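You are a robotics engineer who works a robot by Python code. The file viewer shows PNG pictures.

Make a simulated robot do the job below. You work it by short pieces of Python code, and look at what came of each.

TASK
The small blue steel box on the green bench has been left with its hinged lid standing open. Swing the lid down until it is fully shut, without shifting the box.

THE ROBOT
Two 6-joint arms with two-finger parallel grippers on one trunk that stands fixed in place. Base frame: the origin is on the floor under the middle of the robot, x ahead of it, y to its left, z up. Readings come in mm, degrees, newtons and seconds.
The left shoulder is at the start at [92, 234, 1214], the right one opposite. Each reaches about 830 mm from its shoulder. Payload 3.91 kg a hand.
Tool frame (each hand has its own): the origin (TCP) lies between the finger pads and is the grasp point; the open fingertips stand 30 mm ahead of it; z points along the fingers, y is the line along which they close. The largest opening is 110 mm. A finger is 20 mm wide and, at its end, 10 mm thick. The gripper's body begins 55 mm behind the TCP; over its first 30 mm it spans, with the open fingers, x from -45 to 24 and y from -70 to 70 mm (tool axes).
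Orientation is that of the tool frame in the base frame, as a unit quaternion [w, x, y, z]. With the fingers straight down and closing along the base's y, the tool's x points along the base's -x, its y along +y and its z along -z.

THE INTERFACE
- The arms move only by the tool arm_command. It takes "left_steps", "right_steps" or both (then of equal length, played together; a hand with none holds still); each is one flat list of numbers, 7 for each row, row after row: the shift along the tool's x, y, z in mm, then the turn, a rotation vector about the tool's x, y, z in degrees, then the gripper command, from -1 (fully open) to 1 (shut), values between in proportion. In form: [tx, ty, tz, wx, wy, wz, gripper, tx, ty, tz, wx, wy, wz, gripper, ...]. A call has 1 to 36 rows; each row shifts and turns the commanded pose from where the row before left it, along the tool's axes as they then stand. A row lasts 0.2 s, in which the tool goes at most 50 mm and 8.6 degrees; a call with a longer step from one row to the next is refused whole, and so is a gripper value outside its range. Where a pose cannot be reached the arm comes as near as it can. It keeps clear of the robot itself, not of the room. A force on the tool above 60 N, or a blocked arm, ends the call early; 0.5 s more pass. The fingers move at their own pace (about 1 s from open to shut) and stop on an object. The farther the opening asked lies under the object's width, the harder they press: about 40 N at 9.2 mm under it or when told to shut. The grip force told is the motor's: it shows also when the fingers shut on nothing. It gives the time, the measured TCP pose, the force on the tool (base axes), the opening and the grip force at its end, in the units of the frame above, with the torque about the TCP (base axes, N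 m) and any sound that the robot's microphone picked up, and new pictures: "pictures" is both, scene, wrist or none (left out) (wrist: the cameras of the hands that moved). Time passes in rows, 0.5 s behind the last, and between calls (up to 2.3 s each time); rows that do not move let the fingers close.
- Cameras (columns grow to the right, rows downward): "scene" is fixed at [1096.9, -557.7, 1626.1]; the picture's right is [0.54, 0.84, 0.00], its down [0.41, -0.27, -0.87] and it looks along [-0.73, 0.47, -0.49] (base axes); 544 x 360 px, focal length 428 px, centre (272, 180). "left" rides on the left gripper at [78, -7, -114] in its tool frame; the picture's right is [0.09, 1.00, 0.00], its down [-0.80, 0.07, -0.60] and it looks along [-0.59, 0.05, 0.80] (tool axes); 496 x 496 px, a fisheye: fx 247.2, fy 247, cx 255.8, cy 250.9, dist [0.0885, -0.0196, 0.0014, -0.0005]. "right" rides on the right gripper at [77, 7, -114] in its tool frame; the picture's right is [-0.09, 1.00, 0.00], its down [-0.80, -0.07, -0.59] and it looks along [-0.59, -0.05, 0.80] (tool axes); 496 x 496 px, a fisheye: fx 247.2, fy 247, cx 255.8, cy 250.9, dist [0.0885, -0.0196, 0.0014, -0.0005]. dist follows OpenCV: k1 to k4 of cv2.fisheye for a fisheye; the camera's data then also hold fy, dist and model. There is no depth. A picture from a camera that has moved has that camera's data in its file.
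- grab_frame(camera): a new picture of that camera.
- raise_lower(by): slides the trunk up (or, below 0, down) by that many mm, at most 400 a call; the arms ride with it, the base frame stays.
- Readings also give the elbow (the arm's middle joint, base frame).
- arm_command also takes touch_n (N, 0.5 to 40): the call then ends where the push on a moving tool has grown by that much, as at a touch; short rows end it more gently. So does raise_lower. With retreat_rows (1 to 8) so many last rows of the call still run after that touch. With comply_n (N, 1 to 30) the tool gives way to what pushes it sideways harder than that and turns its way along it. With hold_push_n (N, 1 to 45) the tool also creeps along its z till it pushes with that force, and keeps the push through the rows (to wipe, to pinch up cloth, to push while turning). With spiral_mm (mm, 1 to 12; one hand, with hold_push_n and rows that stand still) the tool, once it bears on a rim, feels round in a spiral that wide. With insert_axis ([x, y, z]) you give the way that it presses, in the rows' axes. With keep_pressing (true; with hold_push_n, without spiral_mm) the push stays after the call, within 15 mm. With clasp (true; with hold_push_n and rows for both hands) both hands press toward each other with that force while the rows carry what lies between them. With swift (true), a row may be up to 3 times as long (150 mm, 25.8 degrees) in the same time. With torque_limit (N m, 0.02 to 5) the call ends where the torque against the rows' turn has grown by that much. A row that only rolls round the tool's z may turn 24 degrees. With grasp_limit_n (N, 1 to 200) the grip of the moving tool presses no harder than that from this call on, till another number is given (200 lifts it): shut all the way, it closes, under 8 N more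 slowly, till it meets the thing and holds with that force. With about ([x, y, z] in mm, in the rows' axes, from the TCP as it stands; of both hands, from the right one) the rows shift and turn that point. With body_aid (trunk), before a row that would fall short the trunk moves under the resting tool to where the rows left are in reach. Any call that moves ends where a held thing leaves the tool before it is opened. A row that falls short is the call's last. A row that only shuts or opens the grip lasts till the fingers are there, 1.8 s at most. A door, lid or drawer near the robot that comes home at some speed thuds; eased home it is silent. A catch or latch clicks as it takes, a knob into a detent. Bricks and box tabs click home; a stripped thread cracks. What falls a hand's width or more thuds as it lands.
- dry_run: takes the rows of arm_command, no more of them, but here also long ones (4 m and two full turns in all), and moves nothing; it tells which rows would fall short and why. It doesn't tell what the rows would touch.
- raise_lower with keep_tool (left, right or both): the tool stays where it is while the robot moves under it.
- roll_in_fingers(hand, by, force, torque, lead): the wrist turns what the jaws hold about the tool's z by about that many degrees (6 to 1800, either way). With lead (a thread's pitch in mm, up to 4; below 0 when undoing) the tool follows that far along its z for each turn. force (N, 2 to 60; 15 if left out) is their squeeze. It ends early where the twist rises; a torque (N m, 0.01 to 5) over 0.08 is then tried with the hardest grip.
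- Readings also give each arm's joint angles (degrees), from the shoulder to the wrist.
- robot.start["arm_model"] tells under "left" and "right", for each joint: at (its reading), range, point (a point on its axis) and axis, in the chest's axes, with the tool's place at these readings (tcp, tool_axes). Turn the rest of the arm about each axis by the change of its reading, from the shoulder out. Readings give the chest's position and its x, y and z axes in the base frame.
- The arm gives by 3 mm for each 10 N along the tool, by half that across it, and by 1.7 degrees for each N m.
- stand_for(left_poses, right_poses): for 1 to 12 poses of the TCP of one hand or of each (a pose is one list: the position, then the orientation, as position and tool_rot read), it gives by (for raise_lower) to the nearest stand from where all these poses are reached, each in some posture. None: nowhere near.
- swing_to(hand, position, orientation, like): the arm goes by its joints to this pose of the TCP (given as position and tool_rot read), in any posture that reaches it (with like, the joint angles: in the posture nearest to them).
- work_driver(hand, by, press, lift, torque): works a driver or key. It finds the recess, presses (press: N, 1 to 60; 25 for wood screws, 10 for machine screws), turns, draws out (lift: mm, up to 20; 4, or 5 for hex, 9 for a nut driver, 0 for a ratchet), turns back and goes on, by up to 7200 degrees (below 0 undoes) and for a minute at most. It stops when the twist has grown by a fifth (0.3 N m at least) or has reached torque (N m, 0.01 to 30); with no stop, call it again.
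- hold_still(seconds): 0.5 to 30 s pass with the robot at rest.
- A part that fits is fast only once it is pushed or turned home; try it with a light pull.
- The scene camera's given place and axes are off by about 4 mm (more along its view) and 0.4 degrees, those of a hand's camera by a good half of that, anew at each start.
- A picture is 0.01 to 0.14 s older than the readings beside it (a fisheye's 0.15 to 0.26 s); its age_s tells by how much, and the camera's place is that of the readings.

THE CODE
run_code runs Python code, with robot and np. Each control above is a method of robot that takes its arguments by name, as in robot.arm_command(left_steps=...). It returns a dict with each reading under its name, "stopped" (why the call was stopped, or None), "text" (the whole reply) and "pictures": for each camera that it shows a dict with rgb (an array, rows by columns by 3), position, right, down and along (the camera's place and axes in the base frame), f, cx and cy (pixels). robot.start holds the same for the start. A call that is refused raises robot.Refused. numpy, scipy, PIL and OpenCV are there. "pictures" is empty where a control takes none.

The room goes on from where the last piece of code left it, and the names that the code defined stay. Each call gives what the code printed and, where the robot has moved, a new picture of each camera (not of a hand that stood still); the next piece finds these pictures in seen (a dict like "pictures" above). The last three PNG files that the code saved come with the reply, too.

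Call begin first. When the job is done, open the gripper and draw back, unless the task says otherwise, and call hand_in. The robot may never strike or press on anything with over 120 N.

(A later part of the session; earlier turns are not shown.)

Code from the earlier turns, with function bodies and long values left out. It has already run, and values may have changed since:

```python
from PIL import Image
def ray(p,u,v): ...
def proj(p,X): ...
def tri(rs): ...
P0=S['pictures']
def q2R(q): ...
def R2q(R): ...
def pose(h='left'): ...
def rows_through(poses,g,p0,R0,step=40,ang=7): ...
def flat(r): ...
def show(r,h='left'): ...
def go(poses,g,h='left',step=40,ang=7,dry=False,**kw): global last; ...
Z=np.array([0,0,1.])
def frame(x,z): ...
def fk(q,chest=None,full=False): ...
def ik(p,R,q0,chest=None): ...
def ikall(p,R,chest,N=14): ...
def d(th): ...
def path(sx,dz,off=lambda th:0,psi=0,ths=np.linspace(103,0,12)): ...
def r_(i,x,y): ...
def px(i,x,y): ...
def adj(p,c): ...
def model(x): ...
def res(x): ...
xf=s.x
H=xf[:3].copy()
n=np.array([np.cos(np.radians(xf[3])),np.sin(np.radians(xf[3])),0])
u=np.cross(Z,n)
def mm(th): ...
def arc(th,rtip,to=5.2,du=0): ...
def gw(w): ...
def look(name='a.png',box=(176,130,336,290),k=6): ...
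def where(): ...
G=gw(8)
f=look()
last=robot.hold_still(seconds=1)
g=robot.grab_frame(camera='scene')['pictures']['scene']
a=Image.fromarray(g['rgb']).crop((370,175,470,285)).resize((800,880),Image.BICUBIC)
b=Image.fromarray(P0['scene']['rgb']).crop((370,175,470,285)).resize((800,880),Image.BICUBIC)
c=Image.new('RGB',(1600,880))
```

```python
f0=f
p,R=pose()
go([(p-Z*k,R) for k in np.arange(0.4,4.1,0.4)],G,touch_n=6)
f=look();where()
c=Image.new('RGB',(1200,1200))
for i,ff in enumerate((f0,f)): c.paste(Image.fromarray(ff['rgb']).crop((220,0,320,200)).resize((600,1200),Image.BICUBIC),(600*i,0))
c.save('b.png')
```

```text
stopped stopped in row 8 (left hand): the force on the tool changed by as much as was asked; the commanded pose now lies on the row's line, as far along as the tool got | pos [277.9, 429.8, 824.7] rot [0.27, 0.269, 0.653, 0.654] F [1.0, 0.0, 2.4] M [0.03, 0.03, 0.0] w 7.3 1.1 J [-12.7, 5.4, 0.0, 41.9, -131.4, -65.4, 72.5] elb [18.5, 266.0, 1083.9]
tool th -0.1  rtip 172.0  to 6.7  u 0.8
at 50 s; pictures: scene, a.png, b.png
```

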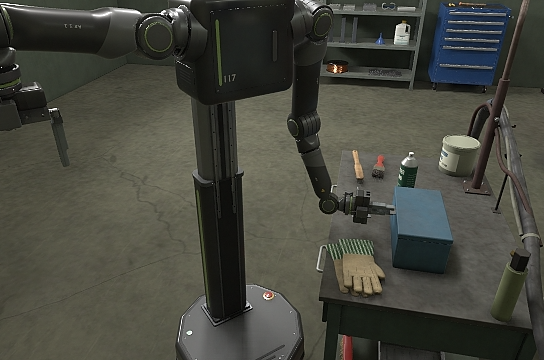

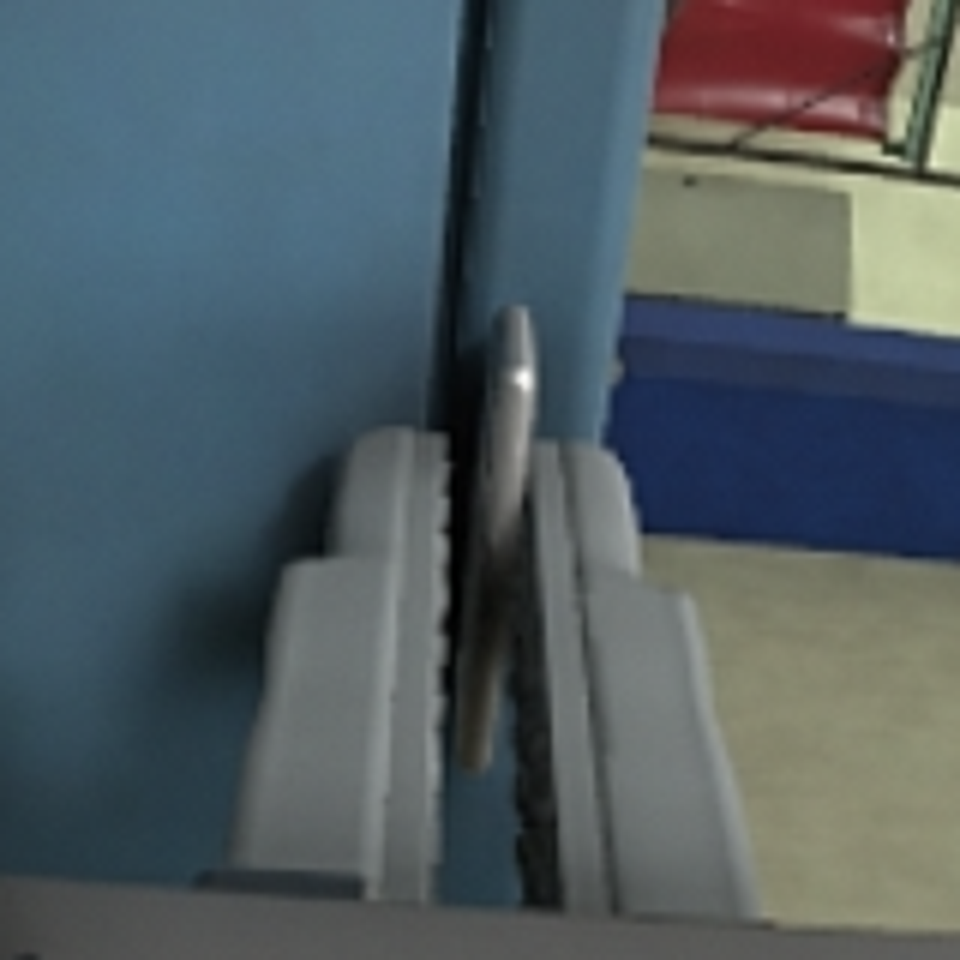

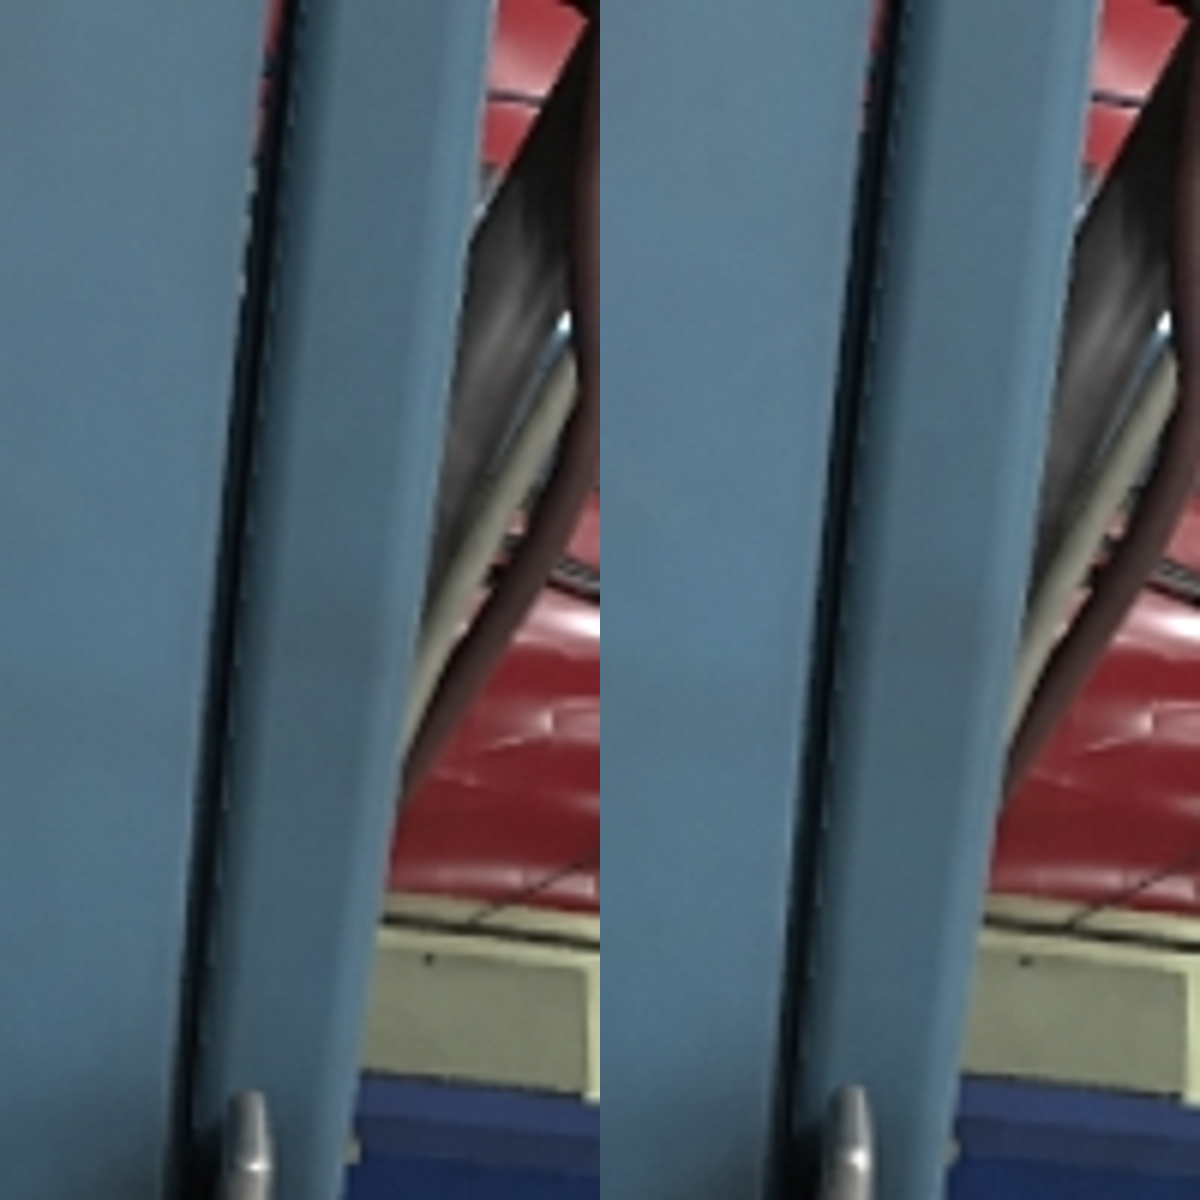

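```python
last=robot.arm_command(left_steps=flat([[0]*6+[gw(w)] for w in (12,18,24,24,24)]));show(last)
last=robot.arm_command(left_steps=flat([[0,0,-s,0,0,0,gw(24)] for s in (3,5,7,10,10,10,10)]),touch_n=5);show(last)
f=look(box=(130,0,370,290),k=4);where()
g=robot.grab_frame(camera='scene')['pictures']['scene']
Image.fromarray(g['rgb']).crop((380,220,465,280)).resize((1360,960),Image.BICUBIC).save('b.png')
ga=adj(g,xf[23:29])
for nm,(x,y),uu in (('top front',(228,475),-149),('top back',(662,523),-149),('far front',(203,95),149),('far back',(560,127),149),('rim front',(222,507),-149),('rim back',(645,558),-149)):
    o,dv=ray(ga,370+x/8-.5,175+y/8-.5);t=(uu-(o-H)@u)/(dv@u);P=o+t*dv-H;print(nm,round(P@n,1),round(P[2],1))
```

```text
stopped None | pos [279.5, 431.0, 824.7] rot [0.269, 0.271, 0.653, 0.654] F [-0.1, 0.0, 0.1] M [-0.01, -0.02, -0.02] w 24.5 0.1 J [-12.7, 5.4, 0.0, 41.7, -131.4, -65.4, 72.4] elb [18.5, 266.0, 1083.9]
stopped None | pos [240.5, 390.5, 822.3] rot [0.269, 0.27, 0.653, 0.654] F [-0.1, -0.1, 0.3] M [0.03, -0.01, 0.03] w 24.5 0.0 J [-17.6, 1.3, 0.0, 44.4, -134.8, -68.6, 72.4] elb [-8.8, 240.0, 1090.8]
tool th -0.0  rtip 226.2  to 4.1  u -0.5
top front -161.9 13.1
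top back -3.2 16.0
far front -161.1 13.2
far back -4.8 16.2
rim front -161.9 -2.3
rim back -6.0 -1.0
at 54 s; pictures: scene, left, a.png, b.png
```

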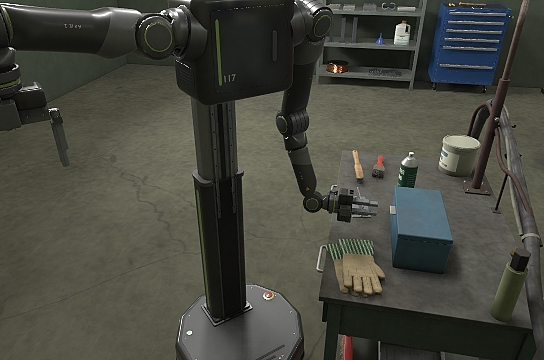

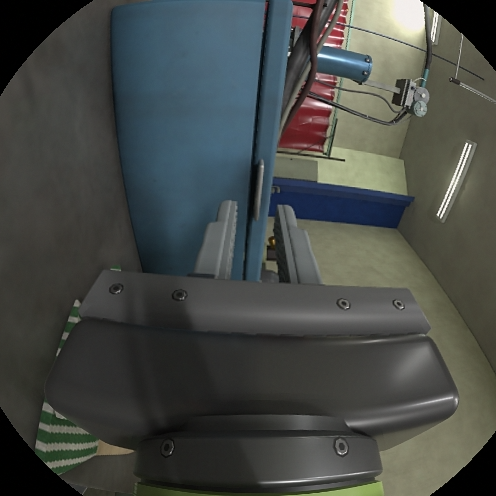

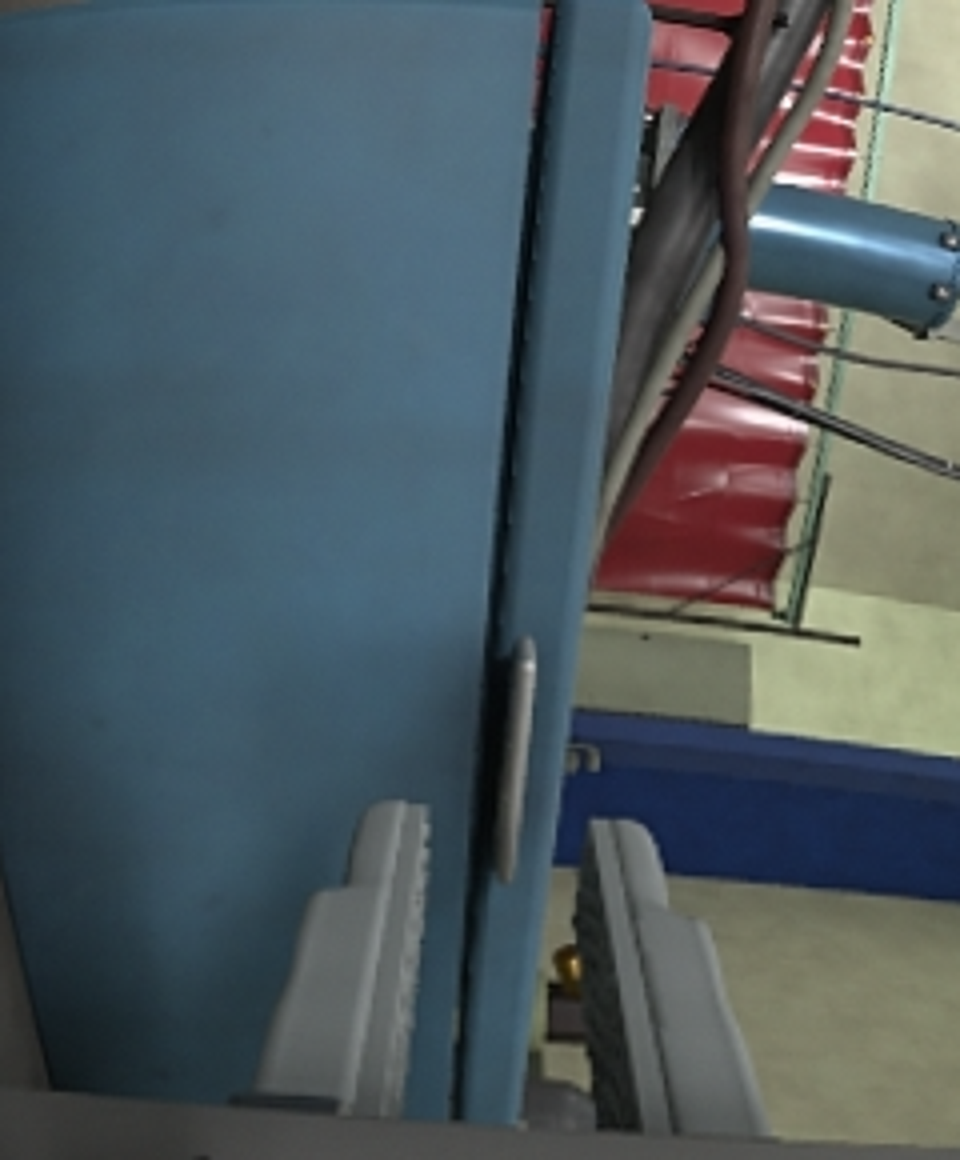

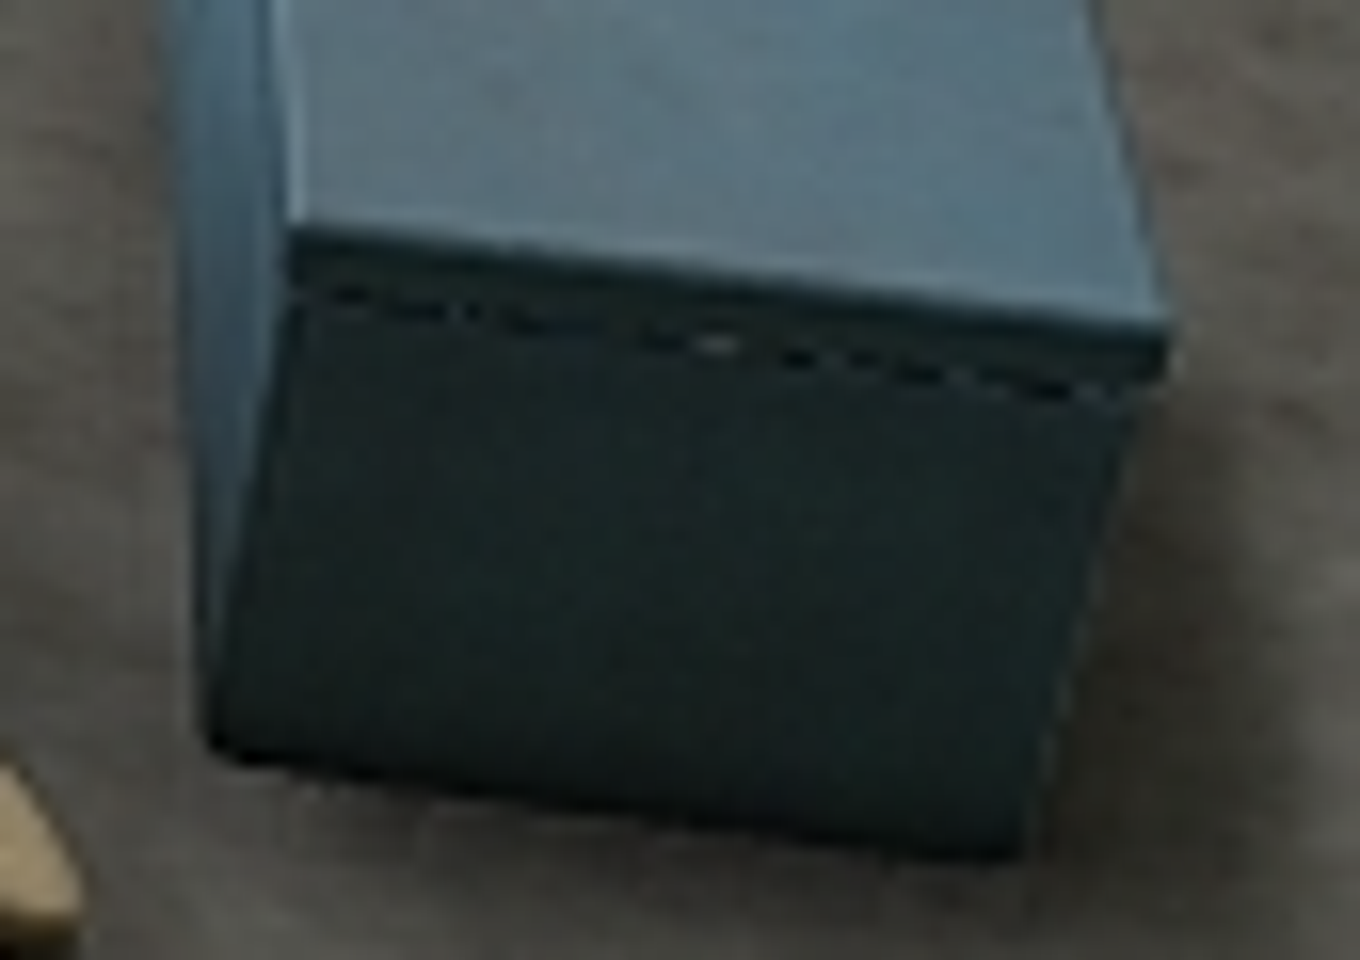

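```python
tg=[(H+270*d(15)+4*mm(15),frame(u,-d(15))),(H+290*d(30),frame(u,-d(30))),(H+310*d(45),frame(u,-d(45)))]
go(tg,[gw(24),-1,-1],dry=True,step=15,ang=3)
go(tg,[gw(24),-1,-1],step=15,ang=3)
g=robot.grab_frame(camera='scene')['pictures']['scene']
c=Image.new('RGB',(1464,750))
for i,ff in enumerate((P0['scene'],g)): c.paste(Image.fromarray(ff['rgb']).crop((300,110,544,360)).resize((732,750),Image.LANCZOS),(732*i,0))
c.save('a.png')
```

```text
every row is in reach
stopped None | pos [265.8, 418.4, 1037.9] rot [0.148, 0.353, 0.853, 0.354] F [1.0, -0.3, -0.8] M [0.01, 0.01, -0.02] w 110.2 0.0 J [-36.4, 22.4, 0.0, 133.9, -16.0, -68.7, -32.3] elb [-119.0, 353.6, 1161.7]
at 58 s; pictures: scene, left, a.png
```

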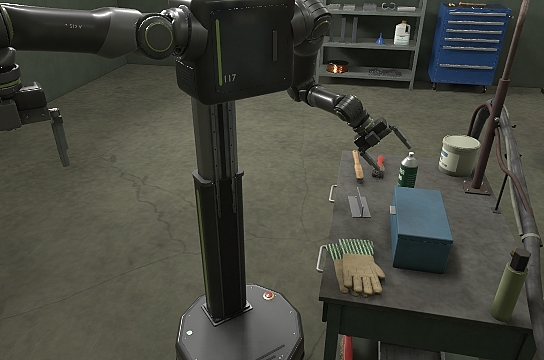

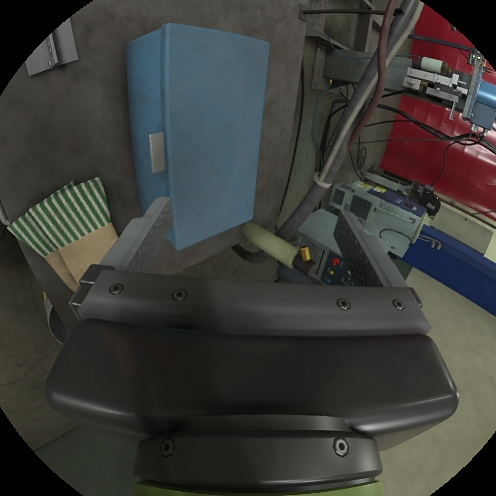

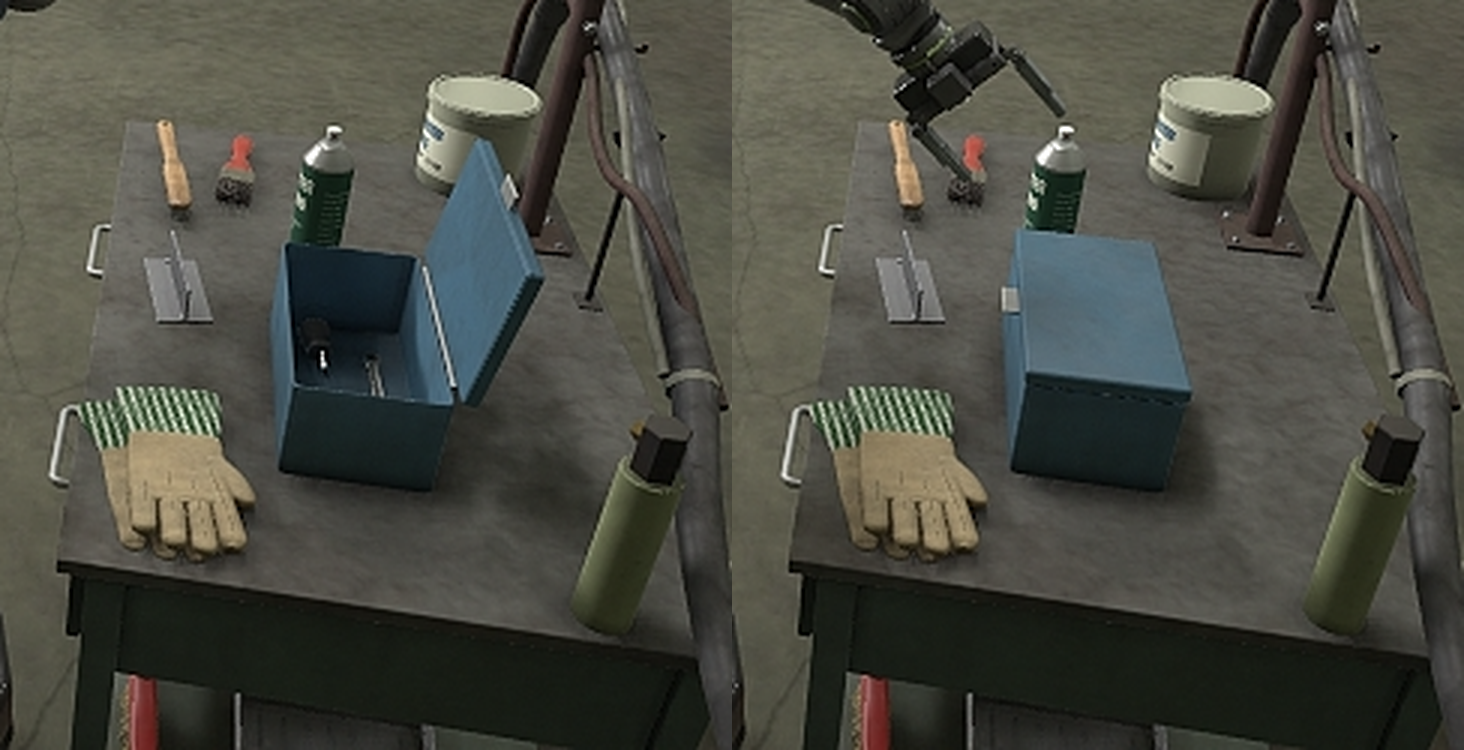

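Request:
hand_in()

```text
Handed in.
```

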